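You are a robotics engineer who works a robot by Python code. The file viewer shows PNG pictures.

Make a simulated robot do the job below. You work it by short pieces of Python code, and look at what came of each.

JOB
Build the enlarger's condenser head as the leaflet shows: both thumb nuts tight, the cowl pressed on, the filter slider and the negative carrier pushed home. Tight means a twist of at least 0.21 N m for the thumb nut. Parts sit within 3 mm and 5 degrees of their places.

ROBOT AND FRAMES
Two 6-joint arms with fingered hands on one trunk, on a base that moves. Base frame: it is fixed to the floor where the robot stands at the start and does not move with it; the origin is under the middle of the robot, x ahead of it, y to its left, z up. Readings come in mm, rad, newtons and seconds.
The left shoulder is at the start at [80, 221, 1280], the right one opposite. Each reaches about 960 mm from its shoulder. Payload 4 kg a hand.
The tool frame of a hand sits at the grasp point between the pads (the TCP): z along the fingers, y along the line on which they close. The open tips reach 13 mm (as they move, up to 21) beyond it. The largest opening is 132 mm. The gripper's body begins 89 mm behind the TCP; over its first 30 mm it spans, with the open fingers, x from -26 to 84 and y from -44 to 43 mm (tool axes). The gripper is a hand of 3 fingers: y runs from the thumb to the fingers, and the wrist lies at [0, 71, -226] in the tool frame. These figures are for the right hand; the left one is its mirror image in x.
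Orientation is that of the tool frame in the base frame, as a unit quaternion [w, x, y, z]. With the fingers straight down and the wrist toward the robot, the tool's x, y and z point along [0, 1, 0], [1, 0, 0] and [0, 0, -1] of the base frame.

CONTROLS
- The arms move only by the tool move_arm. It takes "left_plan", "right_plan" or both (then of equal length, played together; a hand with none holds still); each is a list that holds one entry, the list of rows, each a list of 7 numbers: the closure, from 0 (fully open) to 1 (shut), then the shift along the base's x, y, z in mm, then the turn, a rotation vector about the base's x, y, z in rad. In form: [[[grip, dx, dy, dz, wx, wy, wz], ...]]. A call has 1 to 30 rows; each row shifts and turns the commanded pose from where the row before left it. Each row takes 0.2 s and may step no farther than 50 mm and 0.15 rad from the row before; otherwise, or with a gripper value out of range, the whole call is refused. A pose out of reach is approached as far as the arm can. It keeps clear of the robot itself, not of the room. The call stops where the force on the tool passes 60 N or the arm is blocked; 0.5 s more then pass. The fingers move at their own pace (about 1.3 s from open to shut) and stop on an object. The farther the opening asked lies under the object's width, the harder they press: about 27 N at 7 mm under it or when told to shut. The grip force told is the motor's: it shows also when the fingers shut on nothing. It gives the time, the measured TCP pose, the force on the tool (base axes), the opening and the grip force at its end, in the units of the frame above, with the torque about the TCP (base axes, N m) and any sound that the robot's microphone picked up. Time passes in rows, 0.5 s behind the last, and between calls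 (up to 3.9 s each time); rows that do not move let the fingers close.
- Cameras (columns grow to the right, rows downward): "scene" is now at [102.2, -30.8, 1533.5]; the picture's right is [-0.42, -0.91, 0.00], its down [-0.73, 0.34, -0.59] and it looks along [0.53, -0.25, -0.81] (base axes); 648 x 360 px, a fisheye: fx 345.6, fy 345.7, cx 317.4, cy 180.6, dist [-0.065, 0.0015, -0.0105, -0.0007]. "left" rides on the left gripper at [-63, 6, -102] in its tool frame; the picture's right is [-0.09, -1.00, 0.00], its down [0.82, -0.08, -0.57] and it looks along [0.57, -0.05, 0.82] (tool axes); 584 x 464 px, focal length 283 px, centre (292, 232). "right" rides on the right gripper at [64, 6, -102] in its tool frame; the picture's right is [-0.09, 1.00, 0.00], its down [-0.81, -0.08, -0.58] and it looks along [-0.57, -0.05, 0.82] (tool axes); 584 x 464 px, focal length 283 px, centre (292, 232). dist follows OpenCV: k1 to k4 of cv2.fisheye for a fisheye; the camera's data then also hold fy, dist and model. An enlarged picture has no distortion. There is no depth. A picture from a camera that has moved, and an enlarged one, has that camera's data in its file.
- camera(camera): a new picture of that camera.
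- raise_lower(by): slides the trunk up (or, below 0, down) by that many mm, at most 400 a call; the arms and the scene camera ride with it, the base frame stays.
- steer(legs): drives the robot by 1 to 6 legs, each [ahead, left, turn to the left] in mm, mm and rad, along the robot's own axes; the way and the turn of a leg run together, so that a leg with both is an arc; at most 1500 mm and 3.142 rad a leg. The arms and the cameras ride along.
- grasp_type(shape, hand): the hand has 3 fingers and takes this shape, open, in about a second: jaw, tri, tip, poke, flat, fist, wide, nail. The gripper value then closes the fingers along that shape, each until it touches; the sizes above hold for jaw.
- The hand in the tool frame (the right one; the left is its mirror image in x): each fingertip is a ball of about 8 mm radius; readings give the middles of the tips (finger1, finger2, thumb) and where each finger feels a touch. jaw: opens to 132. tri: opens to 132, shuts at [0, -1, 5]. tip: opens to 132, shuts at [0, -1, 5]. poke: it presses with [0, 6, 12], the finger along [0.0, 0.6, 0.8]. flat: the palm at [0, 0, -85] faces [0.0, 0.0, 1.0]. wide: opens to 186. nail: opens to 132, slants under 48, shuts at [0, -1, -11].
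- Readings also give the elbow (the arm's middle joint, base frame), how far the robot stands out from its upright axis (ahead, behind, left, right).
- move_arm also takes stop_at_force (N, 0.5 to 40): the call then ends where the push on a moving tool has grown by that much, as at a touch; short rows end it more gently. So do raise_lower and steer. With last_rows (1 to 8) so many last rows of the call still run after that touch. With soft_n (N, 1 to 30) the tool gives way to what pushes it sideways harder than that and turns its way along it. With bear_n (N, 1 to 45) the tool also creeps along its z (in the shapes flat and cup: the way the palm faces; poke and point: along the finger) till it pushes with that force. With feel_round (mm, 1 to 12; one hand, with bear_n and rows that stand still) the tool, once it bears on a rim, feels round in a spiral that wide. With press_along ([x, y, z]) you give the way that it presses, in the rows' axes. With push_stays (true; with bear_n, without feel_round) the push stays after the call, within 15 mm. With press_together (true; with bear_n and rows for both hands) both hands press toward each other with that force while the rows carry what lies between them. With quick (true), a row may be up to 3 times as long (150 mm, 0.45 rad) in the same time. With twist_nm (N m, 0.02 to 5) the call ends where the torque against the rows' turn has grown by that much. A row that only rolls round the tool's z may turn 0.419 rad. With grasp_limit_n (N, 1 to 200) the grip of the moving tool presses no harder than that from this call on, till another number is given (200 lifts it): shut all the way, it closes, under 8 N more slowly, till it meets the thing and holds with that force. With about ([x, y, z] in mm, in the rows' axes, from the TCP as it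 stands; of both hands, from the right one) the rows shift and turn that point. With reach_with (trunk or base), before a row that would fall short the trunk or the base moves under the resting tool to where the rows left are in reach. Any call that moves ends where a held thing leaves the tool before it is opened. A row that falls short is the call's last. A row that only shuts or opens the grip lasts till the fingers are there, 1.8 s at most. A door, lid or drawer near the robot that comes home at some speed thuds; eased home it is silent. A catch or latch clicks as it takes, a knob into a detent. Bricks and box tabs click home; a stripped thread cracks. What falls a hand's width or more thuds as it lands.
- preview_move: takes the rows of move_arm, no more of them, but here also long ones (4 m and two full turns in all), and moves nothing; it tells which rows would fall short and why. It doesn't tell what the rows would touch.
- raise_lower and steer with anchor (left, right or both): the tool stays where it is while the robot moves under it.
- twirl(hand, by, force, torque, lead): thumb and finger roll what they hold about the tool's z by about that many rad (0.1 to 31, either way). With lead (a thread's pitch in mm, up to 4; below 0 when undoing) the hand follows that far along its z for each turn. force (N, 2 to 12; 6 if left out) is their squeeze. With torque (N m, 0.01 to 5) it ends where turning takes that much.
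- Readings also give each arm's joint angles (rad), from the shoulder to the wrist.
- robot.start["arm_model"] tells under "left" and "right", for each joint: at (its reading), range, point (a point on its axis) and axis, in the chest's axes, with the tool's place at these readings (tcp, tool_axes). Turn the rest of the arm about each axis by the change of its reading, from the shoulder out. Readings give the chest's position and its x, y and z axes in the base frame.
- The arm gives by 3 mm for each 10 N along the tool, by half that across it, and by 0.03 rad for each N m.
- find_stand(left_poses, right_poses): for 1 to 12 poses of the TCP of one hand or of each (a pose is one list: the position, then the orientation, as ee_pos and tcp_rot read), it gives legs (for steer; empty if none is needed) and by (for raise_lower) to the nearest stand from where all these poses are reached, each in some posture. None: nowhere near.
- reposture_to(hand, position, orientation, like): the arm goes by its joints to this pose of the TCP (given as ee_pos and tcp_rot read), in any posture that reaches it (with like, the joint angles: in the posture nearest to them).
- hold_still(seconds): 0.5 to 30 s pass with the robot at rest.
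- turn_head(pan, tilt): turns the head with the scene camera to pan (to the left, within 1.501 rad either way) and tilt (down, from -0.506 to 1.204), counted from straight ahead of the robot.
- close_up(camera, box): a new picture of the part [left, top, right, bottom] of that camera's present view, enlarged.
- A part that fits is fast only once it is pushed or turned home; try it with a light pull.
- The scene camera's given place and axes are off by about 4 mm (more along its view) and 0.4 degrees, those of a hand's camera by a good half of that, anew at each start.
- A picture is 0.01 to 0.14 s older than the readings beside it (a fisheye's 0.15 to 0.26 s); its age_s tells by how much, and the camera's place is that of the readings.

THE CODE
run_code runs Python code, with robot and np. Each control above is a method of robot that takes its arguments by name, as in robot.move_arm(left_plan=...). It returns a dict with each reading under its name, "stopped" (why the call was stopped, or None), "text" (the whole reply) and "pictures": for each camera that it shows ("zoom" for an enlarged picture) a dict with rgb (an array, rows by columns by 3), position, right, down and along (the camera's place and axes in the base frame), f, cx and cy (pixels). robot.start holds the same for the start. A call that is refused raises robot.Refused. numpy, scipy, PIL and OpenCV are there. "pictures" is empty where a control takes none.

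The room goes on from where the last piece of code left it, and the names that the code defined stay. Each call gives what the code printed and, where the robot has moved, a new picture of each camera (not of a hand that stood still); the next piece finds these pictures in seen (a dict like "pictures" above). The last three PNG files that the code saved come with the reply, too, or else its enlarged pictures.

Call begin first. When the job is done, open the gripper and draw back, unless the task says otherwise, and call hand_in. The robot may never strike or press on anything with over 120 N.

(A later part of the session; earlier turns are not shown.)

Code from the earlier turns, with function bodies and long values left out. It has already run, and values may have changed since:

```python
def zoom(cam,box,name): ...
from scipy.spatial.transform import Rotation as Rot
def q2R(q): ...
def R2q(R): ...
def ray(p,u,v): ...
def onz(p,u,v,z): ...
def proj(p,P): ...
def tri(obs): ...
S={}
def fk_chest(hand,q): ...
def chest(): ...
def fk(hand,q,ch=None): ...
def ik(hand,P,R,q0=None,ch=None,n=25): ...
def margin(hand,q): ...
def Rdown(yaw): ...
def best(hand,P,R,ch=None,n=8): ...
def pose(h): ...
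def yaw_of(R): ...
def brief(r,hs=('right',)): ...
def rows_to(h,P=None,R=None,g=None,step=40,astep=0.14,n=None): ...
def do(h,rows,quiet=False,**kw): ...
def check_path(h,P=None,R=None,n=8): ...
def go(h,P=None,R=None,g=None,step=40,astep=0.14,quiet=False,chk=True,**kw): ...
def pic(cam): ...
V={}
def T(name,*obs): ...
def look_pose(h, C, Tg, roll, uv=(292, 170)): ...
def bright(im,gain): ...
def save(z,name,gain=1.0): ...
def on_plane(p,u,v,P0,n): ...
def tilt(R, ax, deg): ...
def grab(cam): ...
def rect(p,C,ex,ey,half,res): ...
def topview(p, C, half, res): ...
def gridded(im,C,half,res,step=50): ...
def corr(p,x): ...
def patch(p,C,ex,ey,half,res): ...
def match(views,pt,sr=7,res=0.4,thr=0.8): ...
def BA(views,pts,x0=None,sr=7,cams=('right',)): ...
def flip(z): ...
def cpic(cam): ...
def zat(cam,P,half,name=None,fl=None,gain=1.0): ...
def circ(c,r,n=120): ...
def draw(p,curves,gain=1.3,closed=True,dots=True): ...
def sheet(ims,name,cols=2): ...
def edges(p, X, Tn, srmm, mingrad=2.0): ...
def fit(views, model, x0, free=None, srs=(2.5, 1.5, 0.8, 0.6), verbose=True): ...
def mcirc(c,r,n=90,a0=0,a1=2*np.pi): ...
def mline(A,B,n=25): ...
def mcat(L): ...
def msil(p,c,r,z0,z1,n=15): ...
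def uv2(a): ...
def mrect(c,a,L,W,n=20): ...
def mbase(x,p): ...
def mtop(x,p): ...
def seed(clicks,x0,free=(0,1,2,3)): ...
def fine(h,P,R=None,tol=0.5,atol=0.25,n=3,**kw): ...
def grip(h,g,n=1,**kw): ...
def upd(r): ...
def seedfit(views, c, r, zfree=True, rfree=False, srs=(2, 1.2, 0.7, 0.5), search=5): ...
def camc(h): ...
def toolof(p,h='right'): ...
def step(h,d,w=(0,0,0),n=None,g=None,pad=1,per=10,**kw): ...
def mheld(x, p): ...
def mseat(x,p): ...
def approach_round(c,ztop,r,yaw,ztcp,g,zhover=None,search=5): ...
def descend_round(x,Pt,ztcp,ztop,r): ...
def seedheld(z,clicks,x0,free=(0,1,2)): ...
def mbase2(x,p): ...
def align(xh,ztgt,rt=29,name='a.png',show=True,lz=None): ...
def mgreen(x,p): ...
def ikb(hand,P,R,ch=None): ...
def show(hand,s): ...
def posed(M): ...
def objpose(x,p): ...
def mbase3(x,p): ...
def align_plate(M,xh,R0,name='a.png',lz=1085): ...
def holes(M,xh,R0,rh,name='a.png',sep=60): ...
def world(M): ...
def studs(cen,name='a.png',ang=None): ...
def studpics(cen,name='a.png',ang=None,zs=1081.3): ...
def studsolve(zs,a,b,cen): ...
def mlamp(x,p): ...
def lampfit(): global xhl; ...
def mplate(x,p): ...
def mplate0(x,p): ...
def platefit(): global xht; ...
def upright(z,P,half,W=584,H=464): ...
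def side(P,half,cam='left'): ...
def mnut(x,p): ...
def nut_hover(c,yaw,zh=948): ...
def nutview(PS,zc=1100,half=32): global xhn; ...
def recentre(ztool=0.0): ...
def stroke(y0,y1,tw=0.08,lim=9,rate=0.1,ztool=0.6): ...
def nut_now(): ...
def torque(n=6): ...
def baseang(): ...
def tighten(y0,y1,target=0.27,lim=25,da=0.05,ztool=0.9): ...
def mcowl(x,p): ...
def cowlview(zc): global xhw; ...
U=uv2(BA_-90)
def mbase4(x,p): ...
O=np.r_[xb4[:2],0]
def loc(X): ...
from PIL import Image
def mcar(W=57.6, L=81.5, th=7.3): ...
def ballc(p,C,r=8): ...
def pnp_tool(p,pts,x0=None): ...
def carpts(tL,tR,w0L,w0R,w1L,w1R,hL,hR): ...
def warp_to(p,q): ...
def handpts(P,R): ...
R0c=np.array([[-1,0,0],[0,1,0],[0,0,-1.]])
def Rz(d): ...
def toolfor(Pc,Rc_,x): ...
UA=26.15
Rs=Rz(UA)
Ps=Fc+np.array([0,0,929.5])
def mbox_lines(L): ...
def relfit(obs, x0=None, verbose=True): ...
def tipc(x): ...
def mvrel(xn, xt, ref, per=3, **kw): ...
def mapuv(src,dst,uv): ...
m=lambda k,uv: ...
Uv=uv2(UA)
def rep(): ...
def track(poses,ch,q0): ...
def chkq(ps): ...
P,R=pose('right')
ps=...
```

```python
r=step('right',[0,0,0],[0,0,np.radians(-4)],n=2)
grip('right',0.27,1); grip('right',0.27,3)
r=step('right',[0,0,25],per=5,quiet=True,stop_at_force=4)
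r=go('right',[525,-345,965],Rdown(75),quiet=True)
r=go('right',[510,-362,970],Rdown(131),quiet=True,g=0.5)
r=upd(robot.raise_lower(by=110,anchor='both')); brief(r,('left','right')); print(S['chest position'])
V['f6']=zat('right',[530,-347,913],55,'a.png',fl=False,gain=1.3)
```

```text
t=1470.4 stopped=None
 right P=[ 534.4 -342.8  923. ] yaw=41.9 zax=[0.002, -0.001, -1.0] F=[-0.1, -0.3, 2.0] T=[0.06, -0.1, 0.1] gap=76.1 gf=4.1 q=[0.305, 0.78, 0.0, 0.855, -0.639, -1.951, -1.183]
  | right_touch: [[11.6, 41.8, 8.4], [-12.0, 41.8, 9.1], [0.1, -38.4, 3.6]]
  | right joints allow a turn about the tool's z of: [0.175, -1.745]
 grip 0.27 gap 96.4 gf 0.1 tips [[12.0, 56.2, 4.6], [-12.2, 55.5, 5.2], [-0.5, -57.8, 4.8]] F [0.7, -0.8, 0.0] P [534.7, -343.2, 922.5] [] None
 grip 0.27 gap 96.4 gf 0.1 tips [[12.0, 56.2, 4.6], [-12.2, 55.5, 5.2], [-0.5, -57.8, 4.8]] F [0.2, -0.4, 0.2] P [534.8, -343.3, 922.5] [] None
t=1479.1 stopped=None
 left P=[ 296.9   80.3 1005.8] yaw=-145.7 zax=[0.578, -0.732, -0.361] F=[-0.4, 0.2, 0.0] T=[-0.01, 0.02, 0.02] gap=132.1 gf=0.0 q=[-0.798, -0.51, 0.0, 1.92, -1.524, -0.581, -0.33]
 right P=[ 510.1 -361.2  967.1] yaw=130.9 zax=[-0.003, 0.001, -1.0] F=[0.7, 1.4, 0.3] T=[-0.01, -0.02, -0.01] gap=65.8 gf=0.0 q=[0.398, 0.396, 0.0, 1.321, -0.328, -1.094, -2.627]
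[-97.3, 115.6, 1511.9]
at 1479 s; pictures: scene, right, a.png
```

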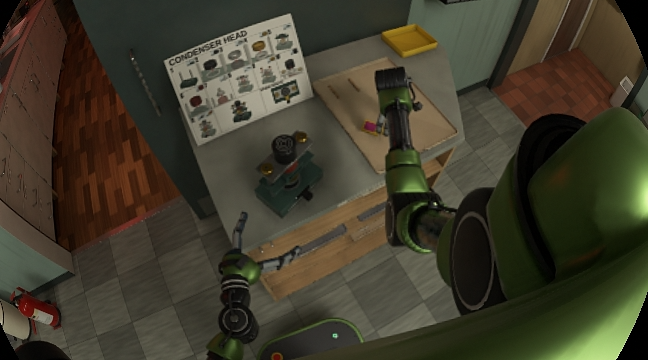

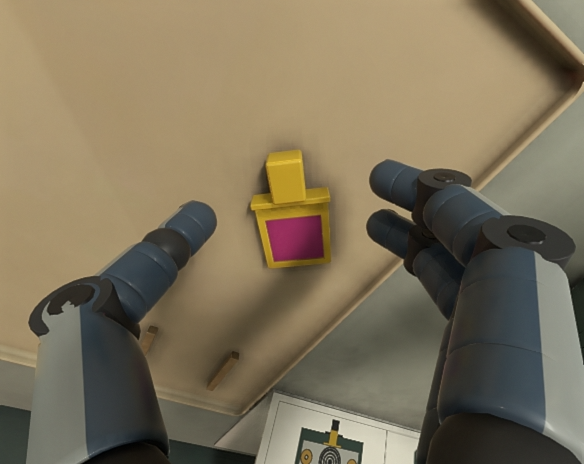

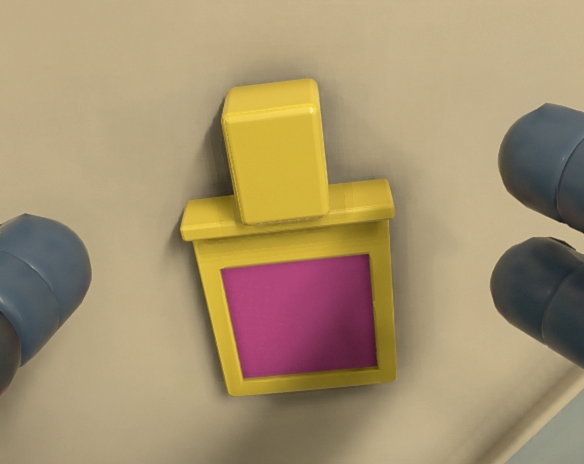

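```python
p=V['f6']; pts={}
for n,(u,v),z in [('fbL',(187,200),906.5),('fbR',(388,179),906.5),('fL1',(181,241),920),('fR1',(396,218),920),('hL',(221,117),921.7),('hR',(321,106),921.7),('hbL',(229,86),906.5),('hbR',(317,78),906.5),('tipL',(228,396),914),('tipR',(397,380),914),('w0L',(220,268),914),('w0R',(369,253),914),('w1L',(243,379),914),('w1R',(378,367),914)]:
    pts[n]=onz(p,u,v,z)
d=pts['w1L']+pts['w1R']-pts['w0L']-pts['w0R']; e=pts['w0R']+pts['w1R']+pts['fbR']-pts['w0L']-pts['w1L']-pts['fbL']
FD=(np.degrees(np.arctan2(d[1],d[0]))+np.degrees(np.arctan2(e[1],e[0]))-90)/2; print('dir',np.degrees(np.arctan2(d[1],d[0])),np.degrees(np.arctan2(e[1],e[0]))-90)
FF=(pts['fbL']+pts['fbR'])/2; FF[2]=906; print(FF)
for n in pts: print(n,((pts[n]-FF)@Rz(FD)).round(1))
```

```text
dir 42.36848022728237 42.022471868617885
[ 523.37 -353.46  906.  ]
fbL [ -0.1 -23.8   0.5]
fbR [ 0.1 23.8  0.5]
fL1 [  3.2 -24.3  14. ]
fR1 [ 3.  24.1 14. ]
hL [-25.2 -10.1  15.7]
hR [-25.1  10.1  15.7]
hbL [-26.2  -9.3   0.5]
hbR [-25.7   9.8   0.5]
tipL [ 56.  -22.9   8. ]
tipR [55.7 22.8  8. ]
w0L [ 15.1 -18.    8. ]
w0R [15.1 17.9  8. ]
w1L [ 50.5 -17.9   8. ]
w1R [50.6 18.1  8. ]
at 1479 s; pictures: none, as the robot has not moved
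```

```python
FD=42.2
Pk=FF-10.3*uv2(FD)+7*uv2(FD+90)
r=go('right',[Pk[0],Pk[1],940],Rdown(90+FD),quiet=True,g=0.52)
step('right',[0,0,0],quiet=True)
r=go('right',[Pk[0],Pk[1],926],Rdown(90+FD),step=5,quiet=True,stop_at_force=3)
r=step('right',[0,0,-8],per=0.6,stop_at_force=1.5); print(S['right_fingertips'])
V['f7']=zat('right',FF+10*uv2(FD)+[0,0,8],48,'a.png',fl=False,gain=1.3)
```

```text
t=1484.5 stopped=stopped in row 13 (right hand): the force on the tool changed by as much as was asked; the commanded pose now lies on the row's line, as far along as the tool got
 right P=[ 511.  -354.5  920.6] yaw=132.3 zax=[-0.001, 0.008, -1.0] F=[0.5, 0.4, 0.7] T=[-0.02, 0.01, -0.01] gap=63.2 gf=0.1 q=[0.391, 0.393, 0.0, 1.19, -0.333, -0.963, -2.597]
  | right_touch: [-, -, [3.9, -45.0, 13.8]]
  | right joints allow a turn about the tool's z of: [1.571, -0.175]
  | stopped in row 13 (right hand): the force on the tool changed by as much as was asked; the commanded pose now lies on the row's line, as far along as the tool got
[[12.2, 39.0, 4.3], [-12.3, 39.2, 4.7], [0.4, -40.7, 3.7]]
at 1484 s; pictures: scene, right, a.png
```

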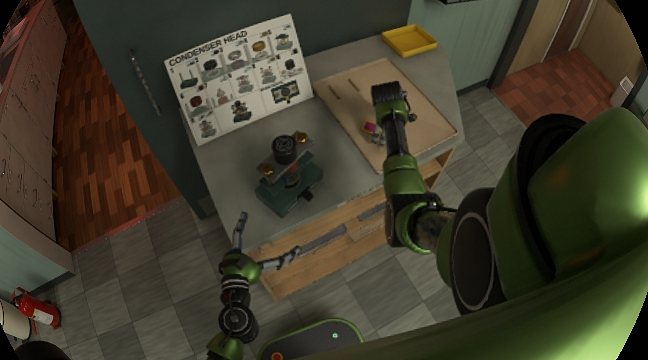

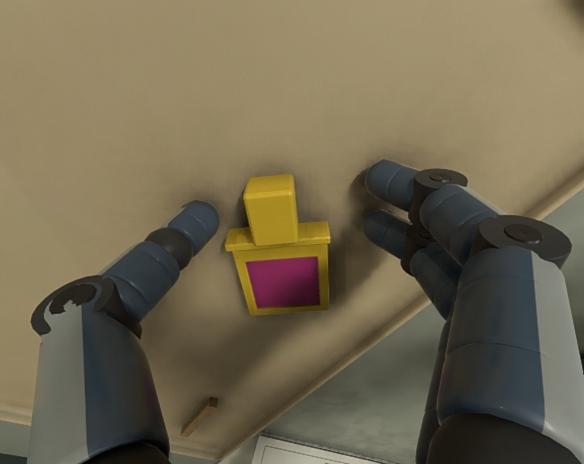

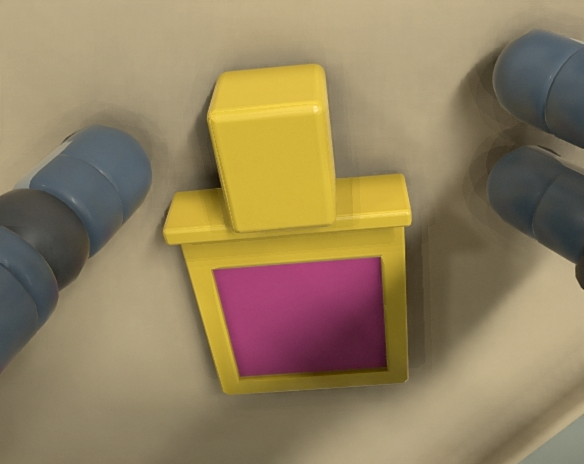

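```python
FL=52.6; FW=22.8; FT=8.0
def filpts(tL,tR,w0L,w0R,w1L,w1R,hL,hR,fL=None,fR=None):
    P=[([FL,-FW,FT],tL),([FL,FW,FT],tR),([11.9,-18,FT],w0L),([11.9,18,FT],w0R),([47.4,-18,FT],w1L),([47.4,18,FT],w1R),([-28.4,-10.1,15.7],hL),([-28.4,10.1,15.7],hR),([-0.1,-24.2,14],fL),([-0.1,24.2,14],fR)]
    return [a for a in P if a[1] is not None]
x=pnp_tool(V['f6'],filpts((228,396),(397,380),(220,268),(369,253),(243,379),(378,367),(221,117),(321,106),(181,241),(396,218)),np.array([-12,-7,60,0,0,0.]))
x=pnp_tool(V['f7'],filpts((223,395),(410,382),(212,269),(381,256),(238,378),(388,371),(207,115),(328,106),(164,245),(412,225)))
P,R=pose('right')
d=R@np.array([x[0]+13.5,x[1]+7,0])+np.array([0,0,1.8]); print(d)
if np.linalg.norm(d)<5:
    r=step('right',d,quiet=True)
    grip('right',1.0,1,grasp_limit_n=4); grip('right',1.0,5)
    V['f8']=zat('right',FF+10*uv2(FD)+[0,0,8],48,'a.png',fl=False,gain=1.3)
```

```text
[-20.26  -2.64  61.53  -0.09  -0.18   1.35] res [0.3 0.5 0.3 0.1 0.2 0.2 0.4 0.2 0.2 0.5 0.4 0.  0.2 0.3 0.3 0.4 0.4 0.2 0.4 0.1]
[-14.5   -7.72  14.75  -0.16   0.05  -0.13] res [0.5 0.7 2.1 0.4 0.3 0.1 0.2 0.6 1.2 1.2 0.6 1.5 0.2 0.2 1.  1.6 0.7 0.5 1.4 1.5]
[1.23 0.14 1.8 ]
 grip 1.0 gap 24.3 gf 0.0 tips [[12.0, 14.1, 4.5], [-12.0, 25.0, 6.4], [-0.8, -23.8, 4.7]] F [0.0, -0.3, 0.4] P [512.2, -354.9, 923.0] ['right_touch: [-, [-12.1, 17.7, 6.3], [-0.4, -16.3, 5.3]]'] None
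 grip 1.0 gap 23.6 gf 3.9 tips [[12.6, 9.8, 5.3], [-11.9, 24.1, 4.3], [0.5, -22.9, 4.4]] F [0.6, -0.2, 1.4] P [512.2, -354.9, 922.9] ['right_touch: [[12.3, 4.2, 5.2], [-11.4, 17.7, 5.0], [-0.9, -16.0, 4.4]]'] None
at 1488 s; pictures: scene, right, a.png
```

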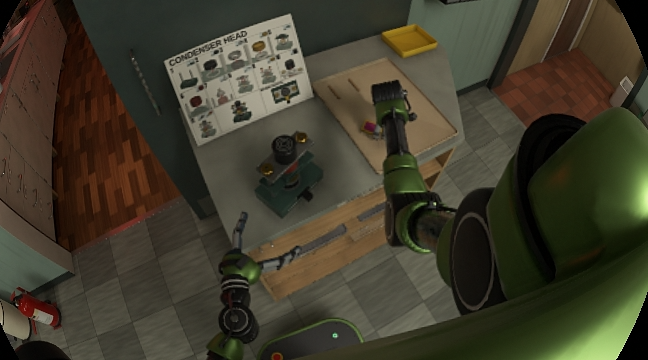

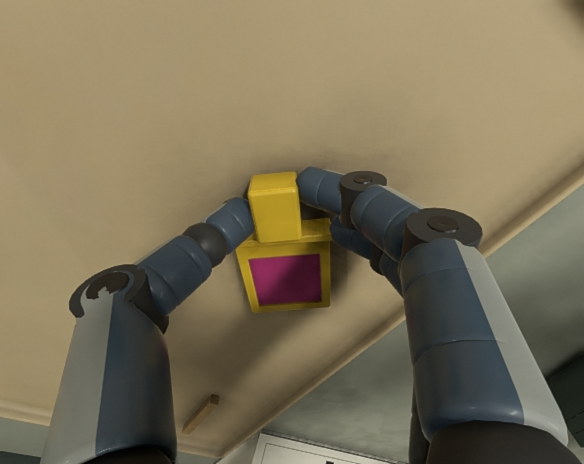

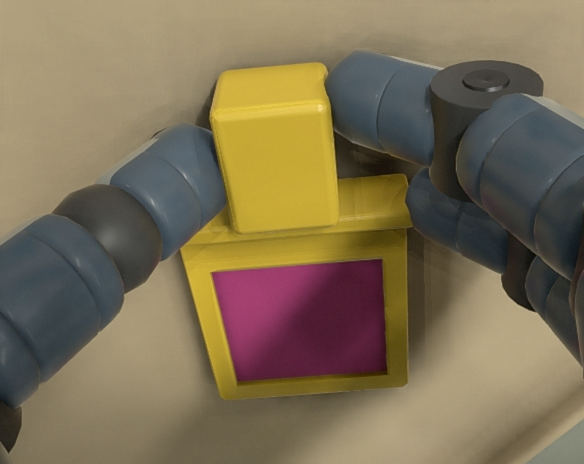

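```python
grip('right',1.0,4,grasp_limit_n=10)
r=step('right',[0,0,12],per=2,pad=3)
r=upd(robot.hold_still(seconds=3)); print(S['right_fingertips'],S.get('right_touch'),S.get('right_mean force'))
V['f9']=zat('right',FF+10*uv2(FD)+[0,0,20],48,'a.png',fl=False,gain=1.3)
r=upd(robot.hold_still(seconds=10))
V['f10']=zat('right',FF+10*uv2(FD)+[0,0,20],48,fl=False,gain=1.3)
a=warp_to(V['f9'],V['f10']); b=V['f10']['rgb']
Image.fromarray(np.clip(128+3*(a.astype(int)-b.astype(int)),0,255).astype(np.uint8)).save('b.png')
```

```text
grip 1.0 gap 22.8 gf 9.9 tips [[12.6, 9.8, 5.3], [-11.9, 24.1, 4.3], [-0.2, -22.3, 3.5]] F [0.3, 0.7, 0.3] P [512.3, -355.0, 922.9] ['right_touch: [[11.9, 4.5, 4.9], [-11.3, 18.2, 5.3], [0.2, -15.7, 3.9]]'] None
t=1490.9 stopped=None
 right P=[ 511.3 -355.6  935.2] yaw=132.5 zax=[-0.001, 0.008, -1.0] F=[0.0, 0.7, -0.2] T=[0.02, 0.0, 0.01] gap=22.8 gf=10.1 q=[0.393, 0.393, 0.0, 1.232, -0.325, -1.002, -2.615]
  | right_touch: [[12.2, 3.5, 5.1], [-11.3, 17.9, 5.1], [0.3, -15.8, 3.8]]
  | right joints allow a turn about the tool's z of: [1.745, -0.175]
[[12.6, 9.8, 5.3], [-11.9, 24.1, 4.3], [-0.2, -22.3, 3.5]] [[11.4, 3.5, 5.1], [-10.5, 18.2, 4.6], [-0.1, -15.4, 4.4]] [0.0, 0.06, -0.24]
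at 1504 s; pictures: scene, right, a.png, b.png
```

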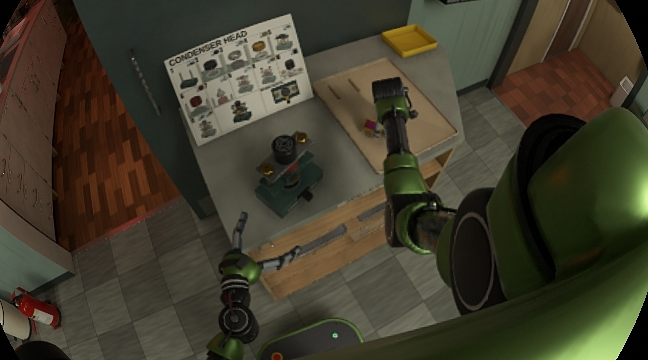

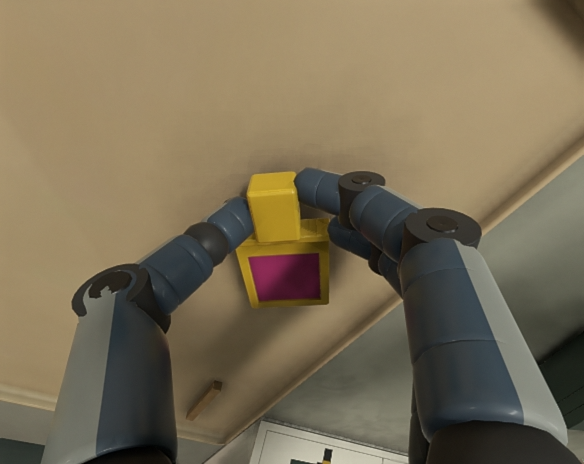

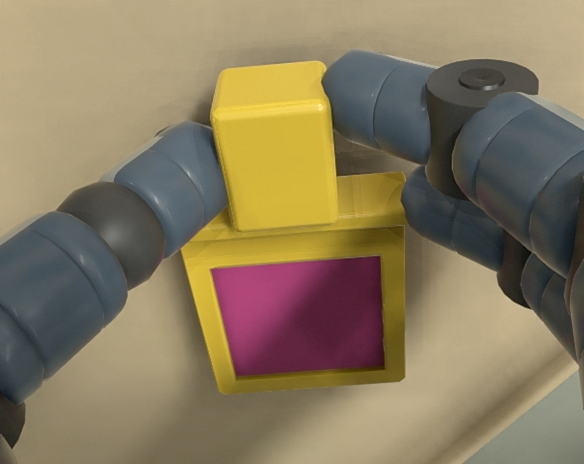

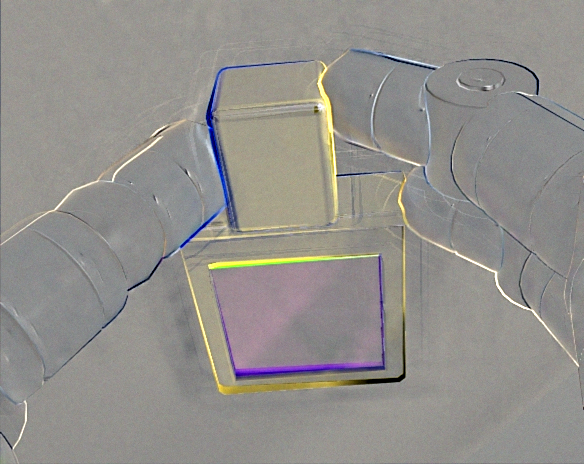

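```python
x9=pnp_tool(V['f9'],filpts((219,393),(406,380),(210,268),(381,256),(235,375),(385,369),(209,112),(328,103)))
MF=mbox_lines([([11.9,-18,FT],[11.9,18,FT],14),([11.9,-18,FT],[47.4,-18,FT],14),([11.9,18,FT],[47.4,18,FT],14),([FL,-FW,FT],[FL,FW,FT],16),([14,-FW,FT],[FL,-FW,FT],14),([14,FW,FT],[FL,FW,FT],14),([-29.1,-9,0.6],[-29.1,9,0.6],10),([-3.2,12,0.3],[-3.2,22,0.3],6)])
def heldmodel(M):
    def f(x,p):
        Pt,Rt=toolof(p); Q=R0c@Rot.from_rotvec(np.radians(x[3:6])).as_matrix()
        return Pt+(M[0]@Q.T+x[:3])@Rt.T, M[1]@Q.T@Rt.T
    return f
def heldfit(p,x0,srs=(1.5,0.9,0.6)): return fit([p],heldmodel(MF),x0,srs=srs)
xa=heldfit(V['f9'],x9); xb=heldfit(V['f10'],xa)
grip('right',1.0,3,grasp_limit_n=16)
xs=xb
for k in range(3):
    V['f11']=zat('right',FF+10*uv2(FD)+[0,0,20],48,fl=False); xs=heldfit(V['f11'],xs); print(S['time_s'],S['right_fingertips'])
    r=upd(robot.hold_still(seconds=5))
Image.fromarray(draw(V['f11'],[heldmodel(MF)(xs,V['f11'])[0]])).save('a.png')
```

```text
[-13.92  -6.4   16.47  -0.02   1.04  -0.56] res [0.8 1.1 0.9 1.2 0.3 1.1 0.4 0.5 0.8 2.  0.2 0.8 1.1 0.5 1.3 0.1]
[-13.75  -6.52  16.16  -0.86   0.78  -0.47] n 102 med 0.08 inl 1.0
[-13.45  -6.66  16.63   0.84   2.2   -0.47] n 102 med 0.08 inl 1.0
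 grip 1.0 gap 22.3 gf 15.9 tips [[11.1, 8.7, 5.5], [-11.9, 23.1, 4.7], [0.6, -21.7, 4.5]] F [0.4, 0.5, -0.4] P [511.4, -355.6, 935.3] ['right_touch: [[11.6, 3.4, 4.9], [-11.2, 18.1, 5.7], [0.2, -15.5, 4.0]]'] None
[-13.59  -6.67  16.21   0.63   1.47  -0.54] n 102 med 0.07 inl 1.0
1504.6 [[11.1, 8.7, 5.5], [-11.9, 23.1, 4.7], [0.6, -21.7, 4.5]]
[-13.59  -6.66  16.21   0.59   1.44  -0.54] n 102 med 0.07 inl 1.0
1509.6 [[11.1, 8.7, 5.5], [-11.9, 23.1, 4.7], [0.6, -21.7, 4.5]]
[-13.58  -6.63  16.19   0.61   1.48  -0.59] n 102 med 0.08 inl 1.0
1514.6 [[11.1, 8.7, 5.5], [-11.9, 23.1, 4.7], [0.6, -21.7, 4.5]]
at 1520 s; pictures: scene, a.png
```

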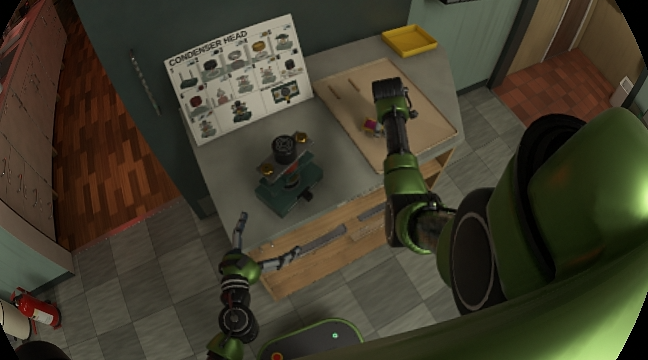

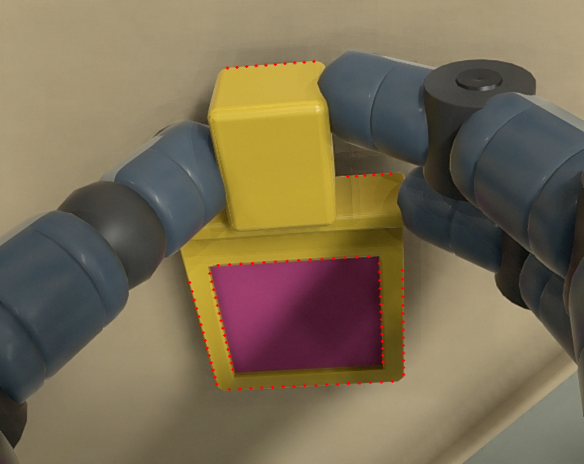

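```python
P,R=pose('left'); r=go('left',P+18*U+np.array([0,0,62]),R,step=25,quiet=True)
Ps1=Ps.copy(); Ps=np.array([O[0],O[1],0])-29*U+np.array([0,0,1007.6])
xf=xs.copy()
wps=[([515,-350,1008],40),([400,-250,1008],32),([345,-125,1008],UA),(list((Ps-(FL+20)*Uv)[:2])+[1008.1],UA)]
qq=[toolfor(Pc,Rz(d),xf) for Pc,d in wps]; print(chkq(qq))
for P,R in qq:
    r=go('right',P,R,step=16,astep=0.05,quiet=True)
    if r.get('stopped'): break
r=step('right',[0,0,0],pad=2)
V['m1']=side(Ps-20*Uv+np.array([0,0,6]),42); save(V['m1'],'a.png',1.8)
V['f12']=zat('right',Ps-28*Uv+np.array([0,0,6]),52,'b.png',fl=False,gain=1.6)
```

```text
('ok', np.float64(0.23), array([-0.29, -0.06,  0.  ,  2.07, -0.71, -1.78, -1.97]))
t=1529.8 stopped=None
 right P=[ 344.9  -70.  1024.2] yaw=116.7 zax=[0.034, 0.006, -0.999] F=[-0.3, -0.6, -0.3] T=[0.03, 0.0, 0.03] gap=23.8 gf=16.1 q=[-0.288, -0.065, 0.0, 2.08, -0.705, -1.773, -1.969]
  | right_touch: [[11.8, 4.7, 5.0], [-10.2, 17.9, 4.5], [-0.1, -15.7, 4.3]]
  | right joints allow a turn about the tool's z of: [0.349, -1.047]
at 1530 s; pictures: scene, right, left, a.png, b.png
```

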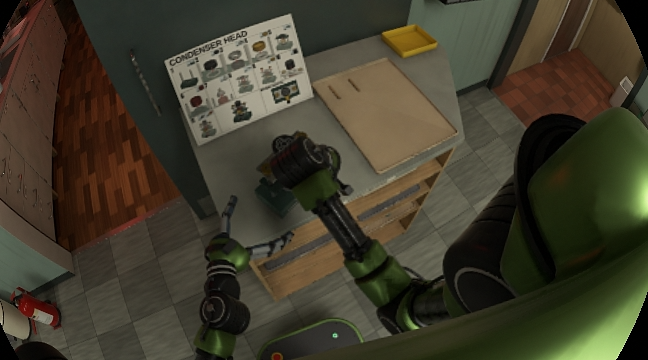

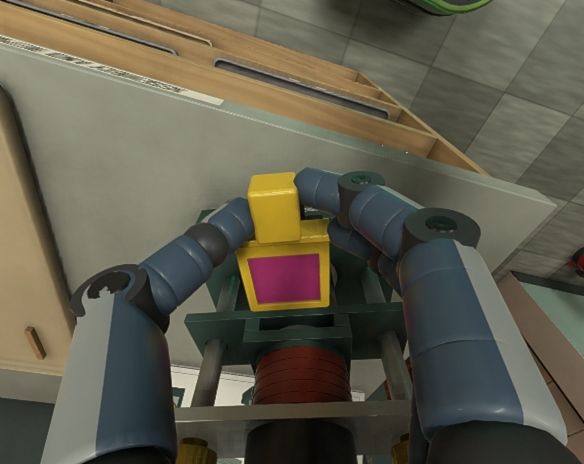

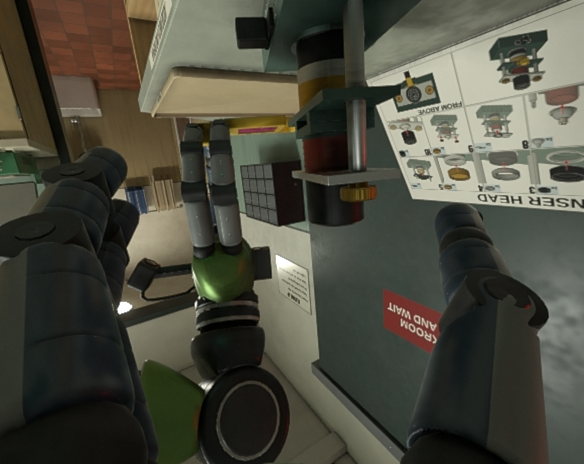

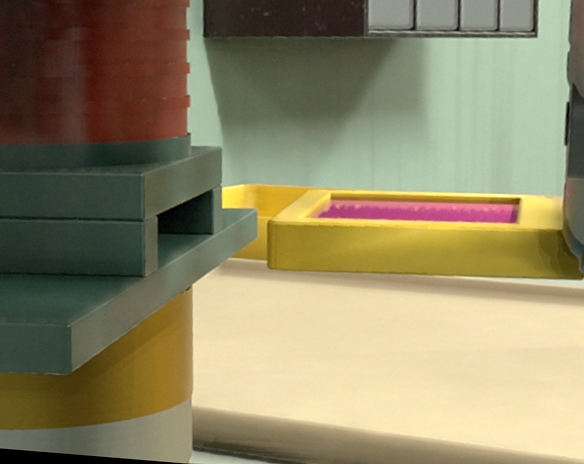

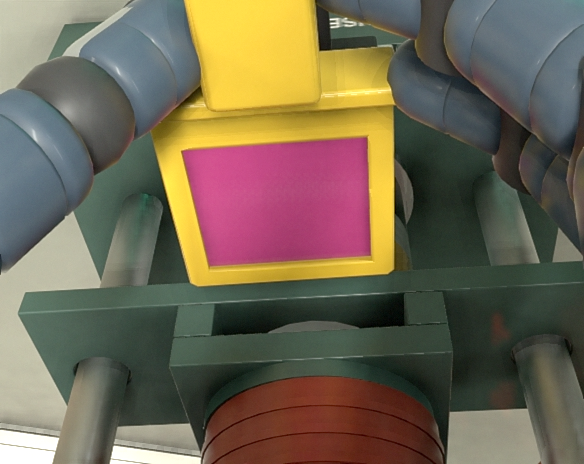

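```python
S2=23.4;H2=9.1;BW=32.3;BH=17.0;WW=76
obs=[(V['m1'],[([0,S2,H2],(158,214)),([0,S2,0],(158,268)),([0,-S2,H2],(213,189)),([0,-S2,0],(213,235)),([0,BW,BH],(145,172)),([0,-BW,BH],(221,147)),([0,BW,0],(145,276)),([0,WW,0],(71,320)),([0,-WW,0],(257,209)),([[0,BW,BH],[58,BW,BH]],(2,171)),([[0,BW,0],[58,BW,0]],(2,272))],
      [([FL,FW,0],(268,268)),([FL,FW,FT],(268,222)),([FL,-FW,FT],(309,189)),([[0,FW,0],[FL,FW,0]],(570,278)),([[0,-FW,FT],[FL,-FW,FT]],(555,197)),([11.9,-18,FT],(521,198)),([47.4,-18,FT],(332,194)),([47.4,18,FT],(304,217)),([11.9,18,FT],(518,223))]),
     (V['f12'],[([0,-S2,0],(215,305)),([0,S2,0],(404,293)),([0,-S2,H2],(212,336)),([0,S2,H2],(406,325)),([0,-BW,BH],(171,366)),([0,BW,BH],(452,352)),([0,-BW,0],(178,306)),([0,BW,0],(443,291)),([0,-WW,0],(19,313)),([[0,-BW,BH],[58,-BW,BH]],(197,452)),([[0,BW,BH],[58,BW,BH]],(448,455))],
      [([FL,-FW,FT],(191,287)),([FL,FW,FT],(394,274)),([11.9,-18,FT],(182,150)),([11.9,18,FT],(368,137)),([47.4,-18,FT],(209,268)),([47.4,18,FT],(372,258)),([[0,-FW,FT],[FL,-FW,FT]],(155,135)),([[0,FW,FT],[FL,FW,FT]],(393,115))])]
xr=relfit(obs,[-72,0,0,0,0,0])
def tipf(x): 
    Rr=Rot.from_rotvec(np.radians(x[3:6])).as_matrix(); return (np.array([[FL,FW,0],[FL,-FW,0],[0,0,0]])@Rr.T+x[:3]).round(2)
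print(tipf(xr)); print(heldfit(V['f12'],xf))
```

```text
rel [-71.03  -1.49   0.07  -1.38  -0.54  -0.98] sd [0.19 0.35 0.34 0.23 0.31 0.23]
 corr [-1.2  2.3  2.5  0.4  0.   0.6 -1.1  1.4  1.7  0.1 -0.3  0.4]
 res [ 0.2  0.   0.7  0.2 -0.4  0.5 -0.2  0.7  0.2 -1.3 -0.  -0.6  1.2 -0.3 -1.2  1.7  0.1  0.1 -2.1  0.6  0.2 -0.1  0.4 -1.5  0.5  1.  -0.2 -0.8 -1.1  0.3  0.6
 -0.5 -0.3  0.6 -2.3  0.5 -0.6  1.2  1.3  1.   0.   1.5  1.  -1.6 -0.7  0.3  0.4 -0.8  1.4  0.2  0.3  0.8 -1.3  1.3  3.1 -0.7 -3.4  0.4 -6.3  1.3  3.9 -2.4
  0.6 -0.9 -0.2 -0.9 -0.3 -0.6  0.4 -0.7  0.3  1.7 -0.1  1.1 -2.   0.5 -0.6  0.7  0.9  0.2 -0.7  1. ]
[[-18.05  20.41   0.03]
 [-18.83 -25.17   1.12]
 [-71.03  -1.49   0.07]]
[-13.09  -6.67  15.24  -0.73   1.04  -0.77] n 92 med 0.07 inl 1.0
[-13.09  -6.67  15.24  -0.73   1.04  -0.77]
at 1530 s; pictures: none, as the robot has not moved
```

```python
r=mvrel(xr,[-5,0,0.55,0,0.2,0],[FL,0,0])
V['m2']=side(Ps-16*Uv+np.array([0,0,6]),28); save(V['m2'],'a.png',1.8)
V['f13']=zat('right',Ps-14*Uv+np.array([0,0,7]),36,'b.png',fl=False,gain=1.6)
ims=[]
for k,y in (('a',-S2),('b',S2)):
    z=zat('right',Ps+Rs@np.array([0,y,7]),15,fl=False); V['f14'+k]=z; ims.append(bright(z['rgb'],1.8))
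sheet(ims,'c.png',2)
```

```text
dP [11.79  6.7   1.02] w [0.91 1.27 0.98]
t=1531.5 stopped=None
 right P=[ 355.6  -63.6 1025.1] yaw=117.6 zax=[0.008, 0.025, -1.0] F=[-0.1, 0.1, -0.3] T=[0.01, -0.03, 0.02] gap=23.8 gf=15.2 q=[-0.281, -0.021, 0.0, 2.044, -0.681, -1.785, -1.995]
  | right_touch: [[12.0, 3.3, 4.6], [-10.7, 18.2, 4.9], [0.1, -15.7, 4.3]]
  | right joints allow a turn about the tool's z of: [0.349, -1.047]
at 1532 s; pictures: scene, right, a.png, b.png, c.png
```

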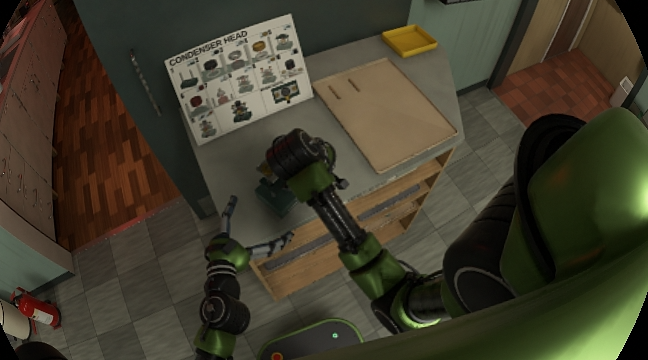

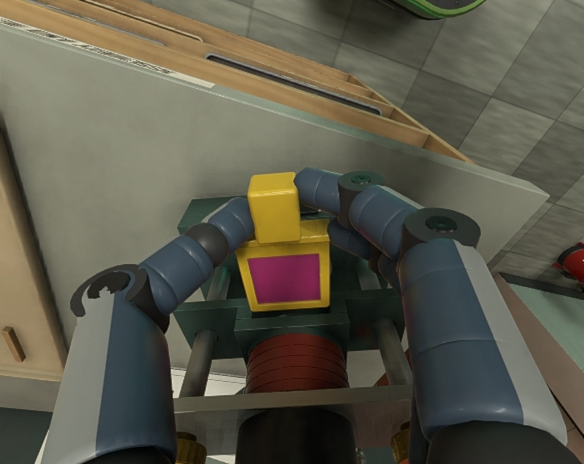

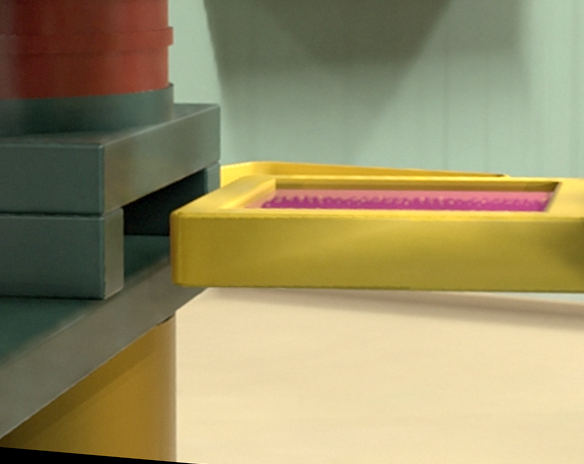

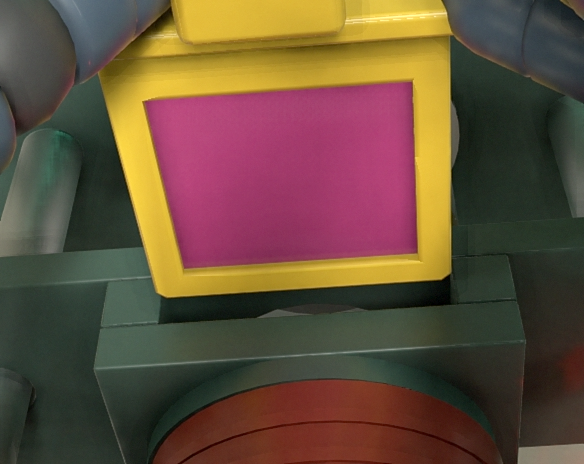

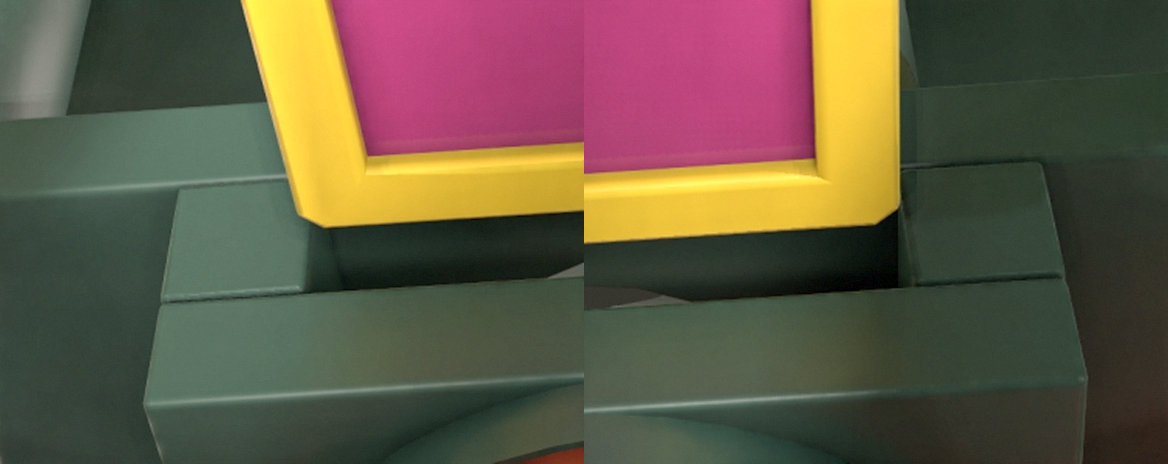

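```python
m=lambda k,uv: mapuv(k,'f13',uv)
BW=33.0;S2=23.5
obs=[(V['m2'],[([0,S2,H2],(123,208)),([0,S2,0],(123,289)),([0,-S2,H2],(207,167)),([0,BW,BH],(103,145)),([0,-BW,BH],(220,104)),([0,BW,0],(106,299)),([[0,BW,BH],[58,BW,BH]],(2,143)),([[0,BW,0],[58,BW,0]],(2,296))],
      [([FL,FW,0],(172,285)),([FL,FW,FT],(171,212)),([FL,-FW,FT],(251,174)),([[0,FW,0],[FL,FW,0]],(570,292)),([[0,-FW,FT],[FL,-FW,FT]],(570,178)),([11.9,-18,FT],(560,182)),([47.4,-18,FT],(274,179)),([47.4,18,FT],(231,209)),([11.9,18,FT],(545,213))]),
     (V['f13'],[([0,-S2,H2],m('f14a',(304,293))),([0,S2,H2],m('f14b',(333,286))),([0,-BW,BH],m('f14a',(146,405))),([0,BW,BH],m('f14b',(503,379))),([0,-BW,0],m('f14a',(181,188))),([0,BW,0],m('f14b',(459,161))),([[0,-BW,BH],[58,-BW,BH]],(122,462)),([[0,BW,BH],[58,BW,BH]],(519,445))],
      [([FL,-FW,FT],m('f14a',(302,229))),([FL,FW,FT],m('f14b',(316,222))),([11.9,-18,FT],(143,101)),([11.9,18,FT],(413,80)),([47.4,-18,FT],m('f14a',(366,175))),([47.4,18,FT],m('f14b',(240,178))),([[0,-FW,FT],[FL,-FW,FT]],(100,75)),([[0,FW,FT],[FL,FW,FT]],(451,45))])]
xr=relfit(obs,[-57,0,0,0,0,0]); print(tipf(xr))
```

```text
rel [-58.05  -0.23   0.85   0.04   0.3    0.14] sd [0.18 0.29 0.3  0.17 0.29 0.23]
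 corr [-1.2  1.8  2.3  0.1 -0.1  0.3 -1.5  1.4  1.4 -0.1 -0.1  0.3]
 res [ 0.6 -0.2  1.1 -0.  -0.2  1.8 -0.5 -1.2  0.7 -0.4 -2.3  2.5 -0.8  2.8  1.9 -1.   2.3  0.6 -4.6  0.2 -0.   0.2 -0.3 -0.2  5.8 -0.8 -3.6 -0.4 -1.   0.4 -0.6
  0.9  1.2  0.2 -0.3  0.8  1.1 -0.5 -1.3 -0.3 -2.   1.5  1.2  1.5 -1.  -0.2 -0.6  0.1  0.6  0.8  0.5  0.5 -0.1  0.2  0.3 -0.2  1.   0.8  0.2 -1.6 -1.7 -2.5
  0.1 -0.7 -0.8  0.7  0.7 -0.3 -0.3  0.8]
[[ -5.5   22.7    0.59]
 [ -5.39 -22.9    0.55]
 [-58.05  -0.23   0.85]]
at 1532 s; pictures: none, as the robot has not moved
```

```python
r=upd(robot.hold_still(seconds=1)); F0=np.array(S['right_mean force'])
Uv2=uv2(UA+0.3)
r=step('right',15*Uv2,per=1.0,stop_at_force=2.0); st=r.get('stopped'); rep()
if not st:
    r=step('right',15*Uv2,per=1.2,stop_at_force=2.5); st=r.get('stopped'); rep()
V['m3']=side(Ps-16*Uv+np.array([0,0,65]),90); save(V['m3'],'a.png',1.5)
V['f15']=zat('right',Ps-14*Uv+np.array([0,0,7]),40,'b.png',fl=False,gain=1.6)
```

```text
t=1536.3 stopped=None
 right P=[ 369.4  -55.9 1024.3] yaw=117.4 zax=[0.008, 0.025, -1.0] F=[-1.0, -0.6, -0.5] T=[0.02, 0.02, 0.0] gap=23.8 gf=16.8 q=[-0.29, 0.014, 0.0, 2.004, -0.682, -1.785, -1.984]
  | right_touch: [[11.5, 4.4, 5.0], [-11.0, 17.8, 4.7], [-0.1, -15.8, 4.0]]
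  | right joints allow a turn about the tool's z of: [0.349, -1.047]
loc [-58.7   7.   17. ] F [-0.1   0.26 -0.26] [[12.1, 4.6, 5.2], [-11.3, 18.3, 5.2], [0.0, -16.0, 3.9]] []
t=1540.1 stopped=None
 right P=[ 382.3  -49.9 1024.7] yaw=117.6 zax=[0.006, 0.024, -1.0] F=[-0.7, 0.1, -1.2] T=[-0.04, 0.01, 0.02] gap=23.8 gf=16.5 q=[-0.297, 0.051, 0.0, 1.963, -0.684, -1.787, -1.979]
  | right_touch: [[12.5, 4.9, 5.2], [-10.7, 17.4, 4.8], [-0.1, -16.9, 3.7]]
  | right joints allow a turn about the tool's z of: [0.349, -1.047]
loc [-44.1   6.8  17.2] F [-0.07  0.25 -0.06] [[11.3, 4.5, 5.2], [-10.9, 18.4, 5.0], [0.0, -16.5, 3.8]] []
at 1541 s; pictures: scene, right, a.png, b.png
```

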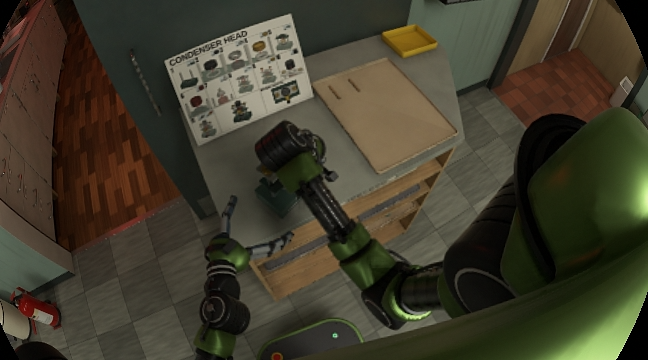

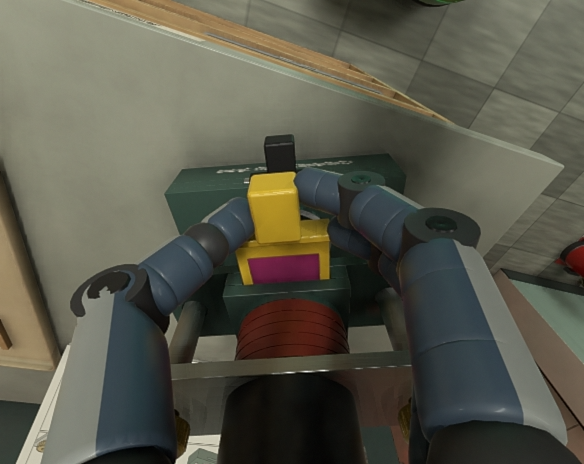

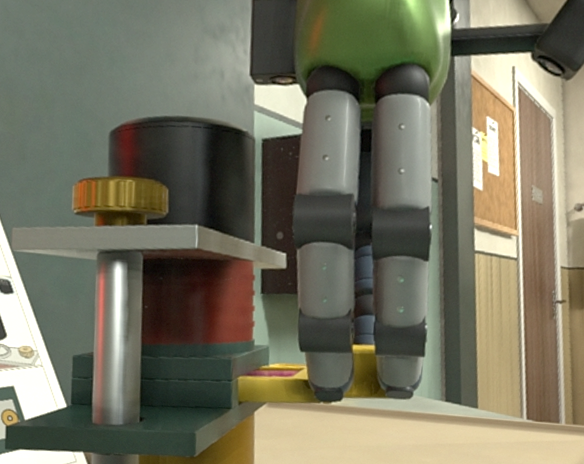

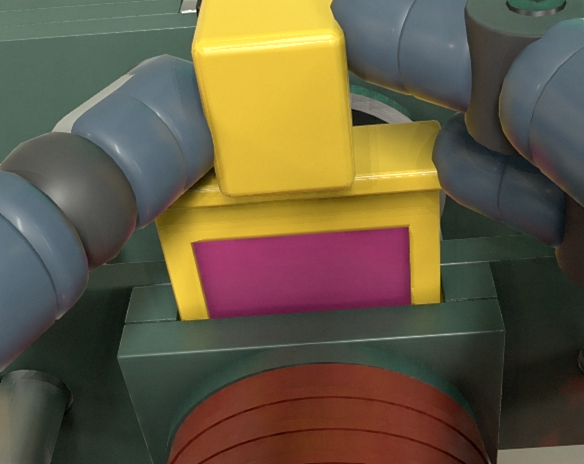

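```python
r=step('right',13*Uv2,per=1.2,stop_at_force=2.5); rep()
grip('right',0.52,1); grip('right',0.52,2)
V['m4']=side(Ps-16*Uv+np.array([0,0,20]),55); save(V['m4'],'a.png',1.5)
r=step('right',-48*Uv,per=6,stop_at_force=4,quiet=True)
Pp=Ps+Rs@np.array([-17-29-20-10,-3,14]); print(Pp)
r=go('right',Pp,Rdown(UA+90),step=10,astep=0.06,quiet=True)
grip('right',1.0,1,grasp_limit_n=8); grip('right',1.0,2)
V['m5']=side(Ps-35*Uv+np.array([0,0,15]),50); save(V['m5'],'b.png',1.5)
V['f16']=zat('right',Ps-35*Uv+np.array([0,0,7]),45,'c.png',fl=False,gain=1.5)
```

```text
t=1543.6 stopped=None
 right P=[ 393.4  -45.6 1024.8] yaw=117.6 zax=[0.008, 0.025, -1.0] F=[-0.6, 0.0, -1.1] T=[-0.01, 0.06, 0.01] gap=23.8 gf=16.4 q=[-0.3, 0.082, 0.0, 1.923, -0.682, -1.784, -1.97]
  | right_touch: [[11.4, 4.6, 5.2], [-11.3, 18.1, 5.2], [0.0, -16.3, 4.9]]
  | right joints allow a turn about the tool's z of: [0.349, -1.047]
loc [-32.2   6.   17.3] F [ 0.02  0.21 -0.19] [[12.1, 3.8, 3.5], [-10.8, 18.3, 5.0], [-0.1, -15.8, 3.6]] []
 grip 0.52 gap 62.6 gf 0.0 tips [[11.6, 39.5, 4.9], [-12.1, 39.8, 5.3], [0.3, -39.2, 4.1]] F [-0.6, -0.1, 1.0] P [393.3, -45.6, 1024.9] [] None
 grip 0.52 gap 62.6 gf 0.0 tips [[11.8, 40.3, 4.5], [-12.1, 39.8, 5.3], [0.3, -39.2, 4.1]] F [0.8, 0.7, 0.0] P [393.3, -45.6, 1024.9] [] None
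[ 358.06  -72.95 1021.6 ]
 grip 1.0 gap 0.0 gf 8.0 tips [[11.7, 5.9, 4.7], [-11.9, 4.9, 4.7], [-0.8, -3.2, 3.0]] F [-0.3, -0.4, -0.5] P [358.8, -73.9, 1020.1] [] None
 grip 1.0 gap 0.0 gf 8.1 tips [[11.9, 4.3, 5.4], [-11.9, 4.9, 4.7], [-0.8, -3.2, 3.0]] F [0.7, 0.1, 0.7] P [358.8, -73.9, 1020.1] [] None
at 1553 s; pictures: scene, right, a.png, b.png, c.png
```

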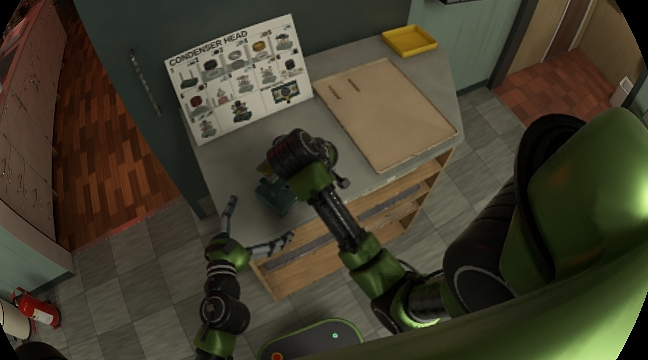

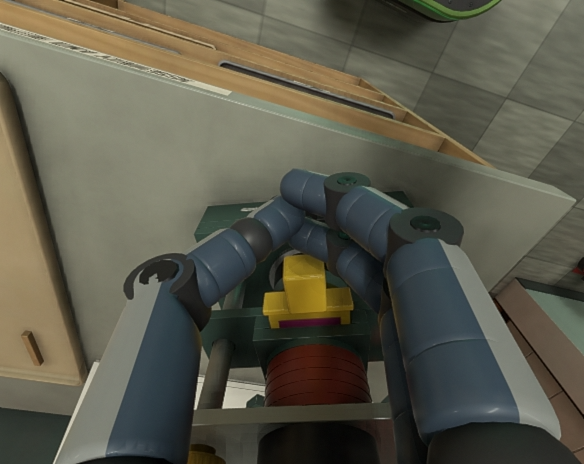

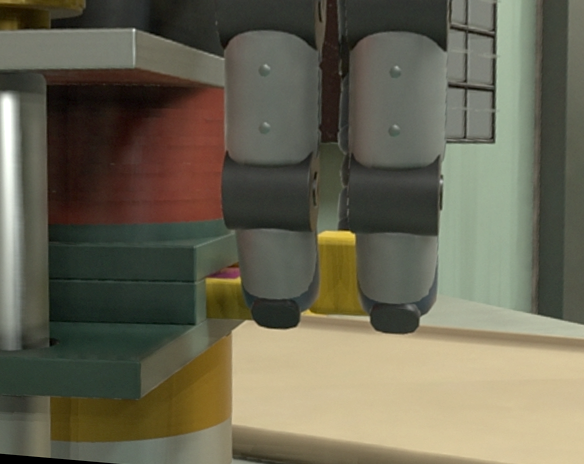

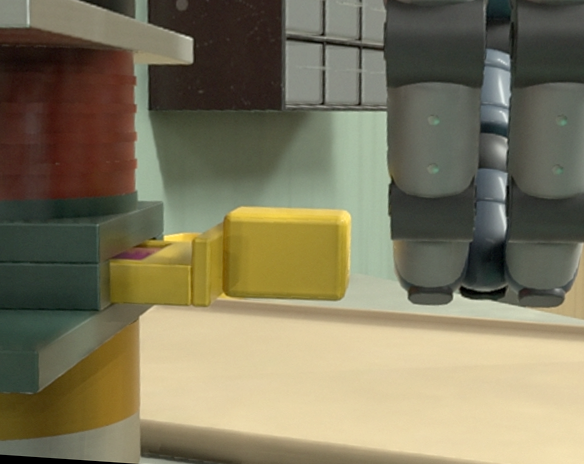

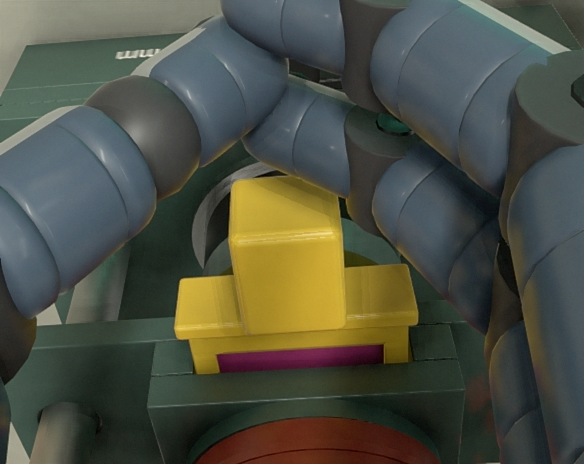

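```python
r=step('right',[0,0,1.5],quiet=True)
r=upd(robot.hold_still(seconds=1)); F0=np.array(S['right_mean force'])
Pz=Ps+Rs@np.array([0,24,7])
V['m6']=side(Pz,16)
r=step('right',20*Uv,per=1.3,stop_at_force=2.5,quiet=True); rep()
if not r.get('stopped'):
    r=step('right',12*Uv,per=0.7,stop_at_force=2.5); rep()
V['m7']=side(Pz,16)
sheet([bright(V['m6']['rgb'],1.8),bright(V['m7']['rgb'],1.8)],'a.png',2)
V['f17']=zat('right',Ps-10*Uv+np.array([0,0,7]),38,'b.png',fl=False,gain=1.5)
```

```text
loc [-55.1  -1.5  14.7] F [-0.01  0.03  0.43]  []
t=1563.3 stopped=stopped in row 17 (right hand): the force on the tool changed by as much as was asked; the commanded pose now lies on the row's line, as far along as the tool got
 right P=[ 384.   -58.4 1022.1] yaw=116.5 zax=[0.005, -0.005, -1.0] F=[-1.4, -1.2, -0.2] T=[0.0, -0.03, 0.05] gap=0.0 gf=8.2 q=[-0.288, 0.056, 0.0, 1.943, -0.712, -1.785, -1.977]
  | right joints allow a turn about the tool's z of: [0.349, -1.047]
  | stopped in row 17 (right hand): the force on the tool changed by as much as was asked; the commanded pose now lies on the row's line, as far along as the tool got
loc [-46.4  -1.2  14.6] F [-1.5  -0.28  0.13]  []
at 1565 s; pictures: scene, right, a.png, b.png
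```

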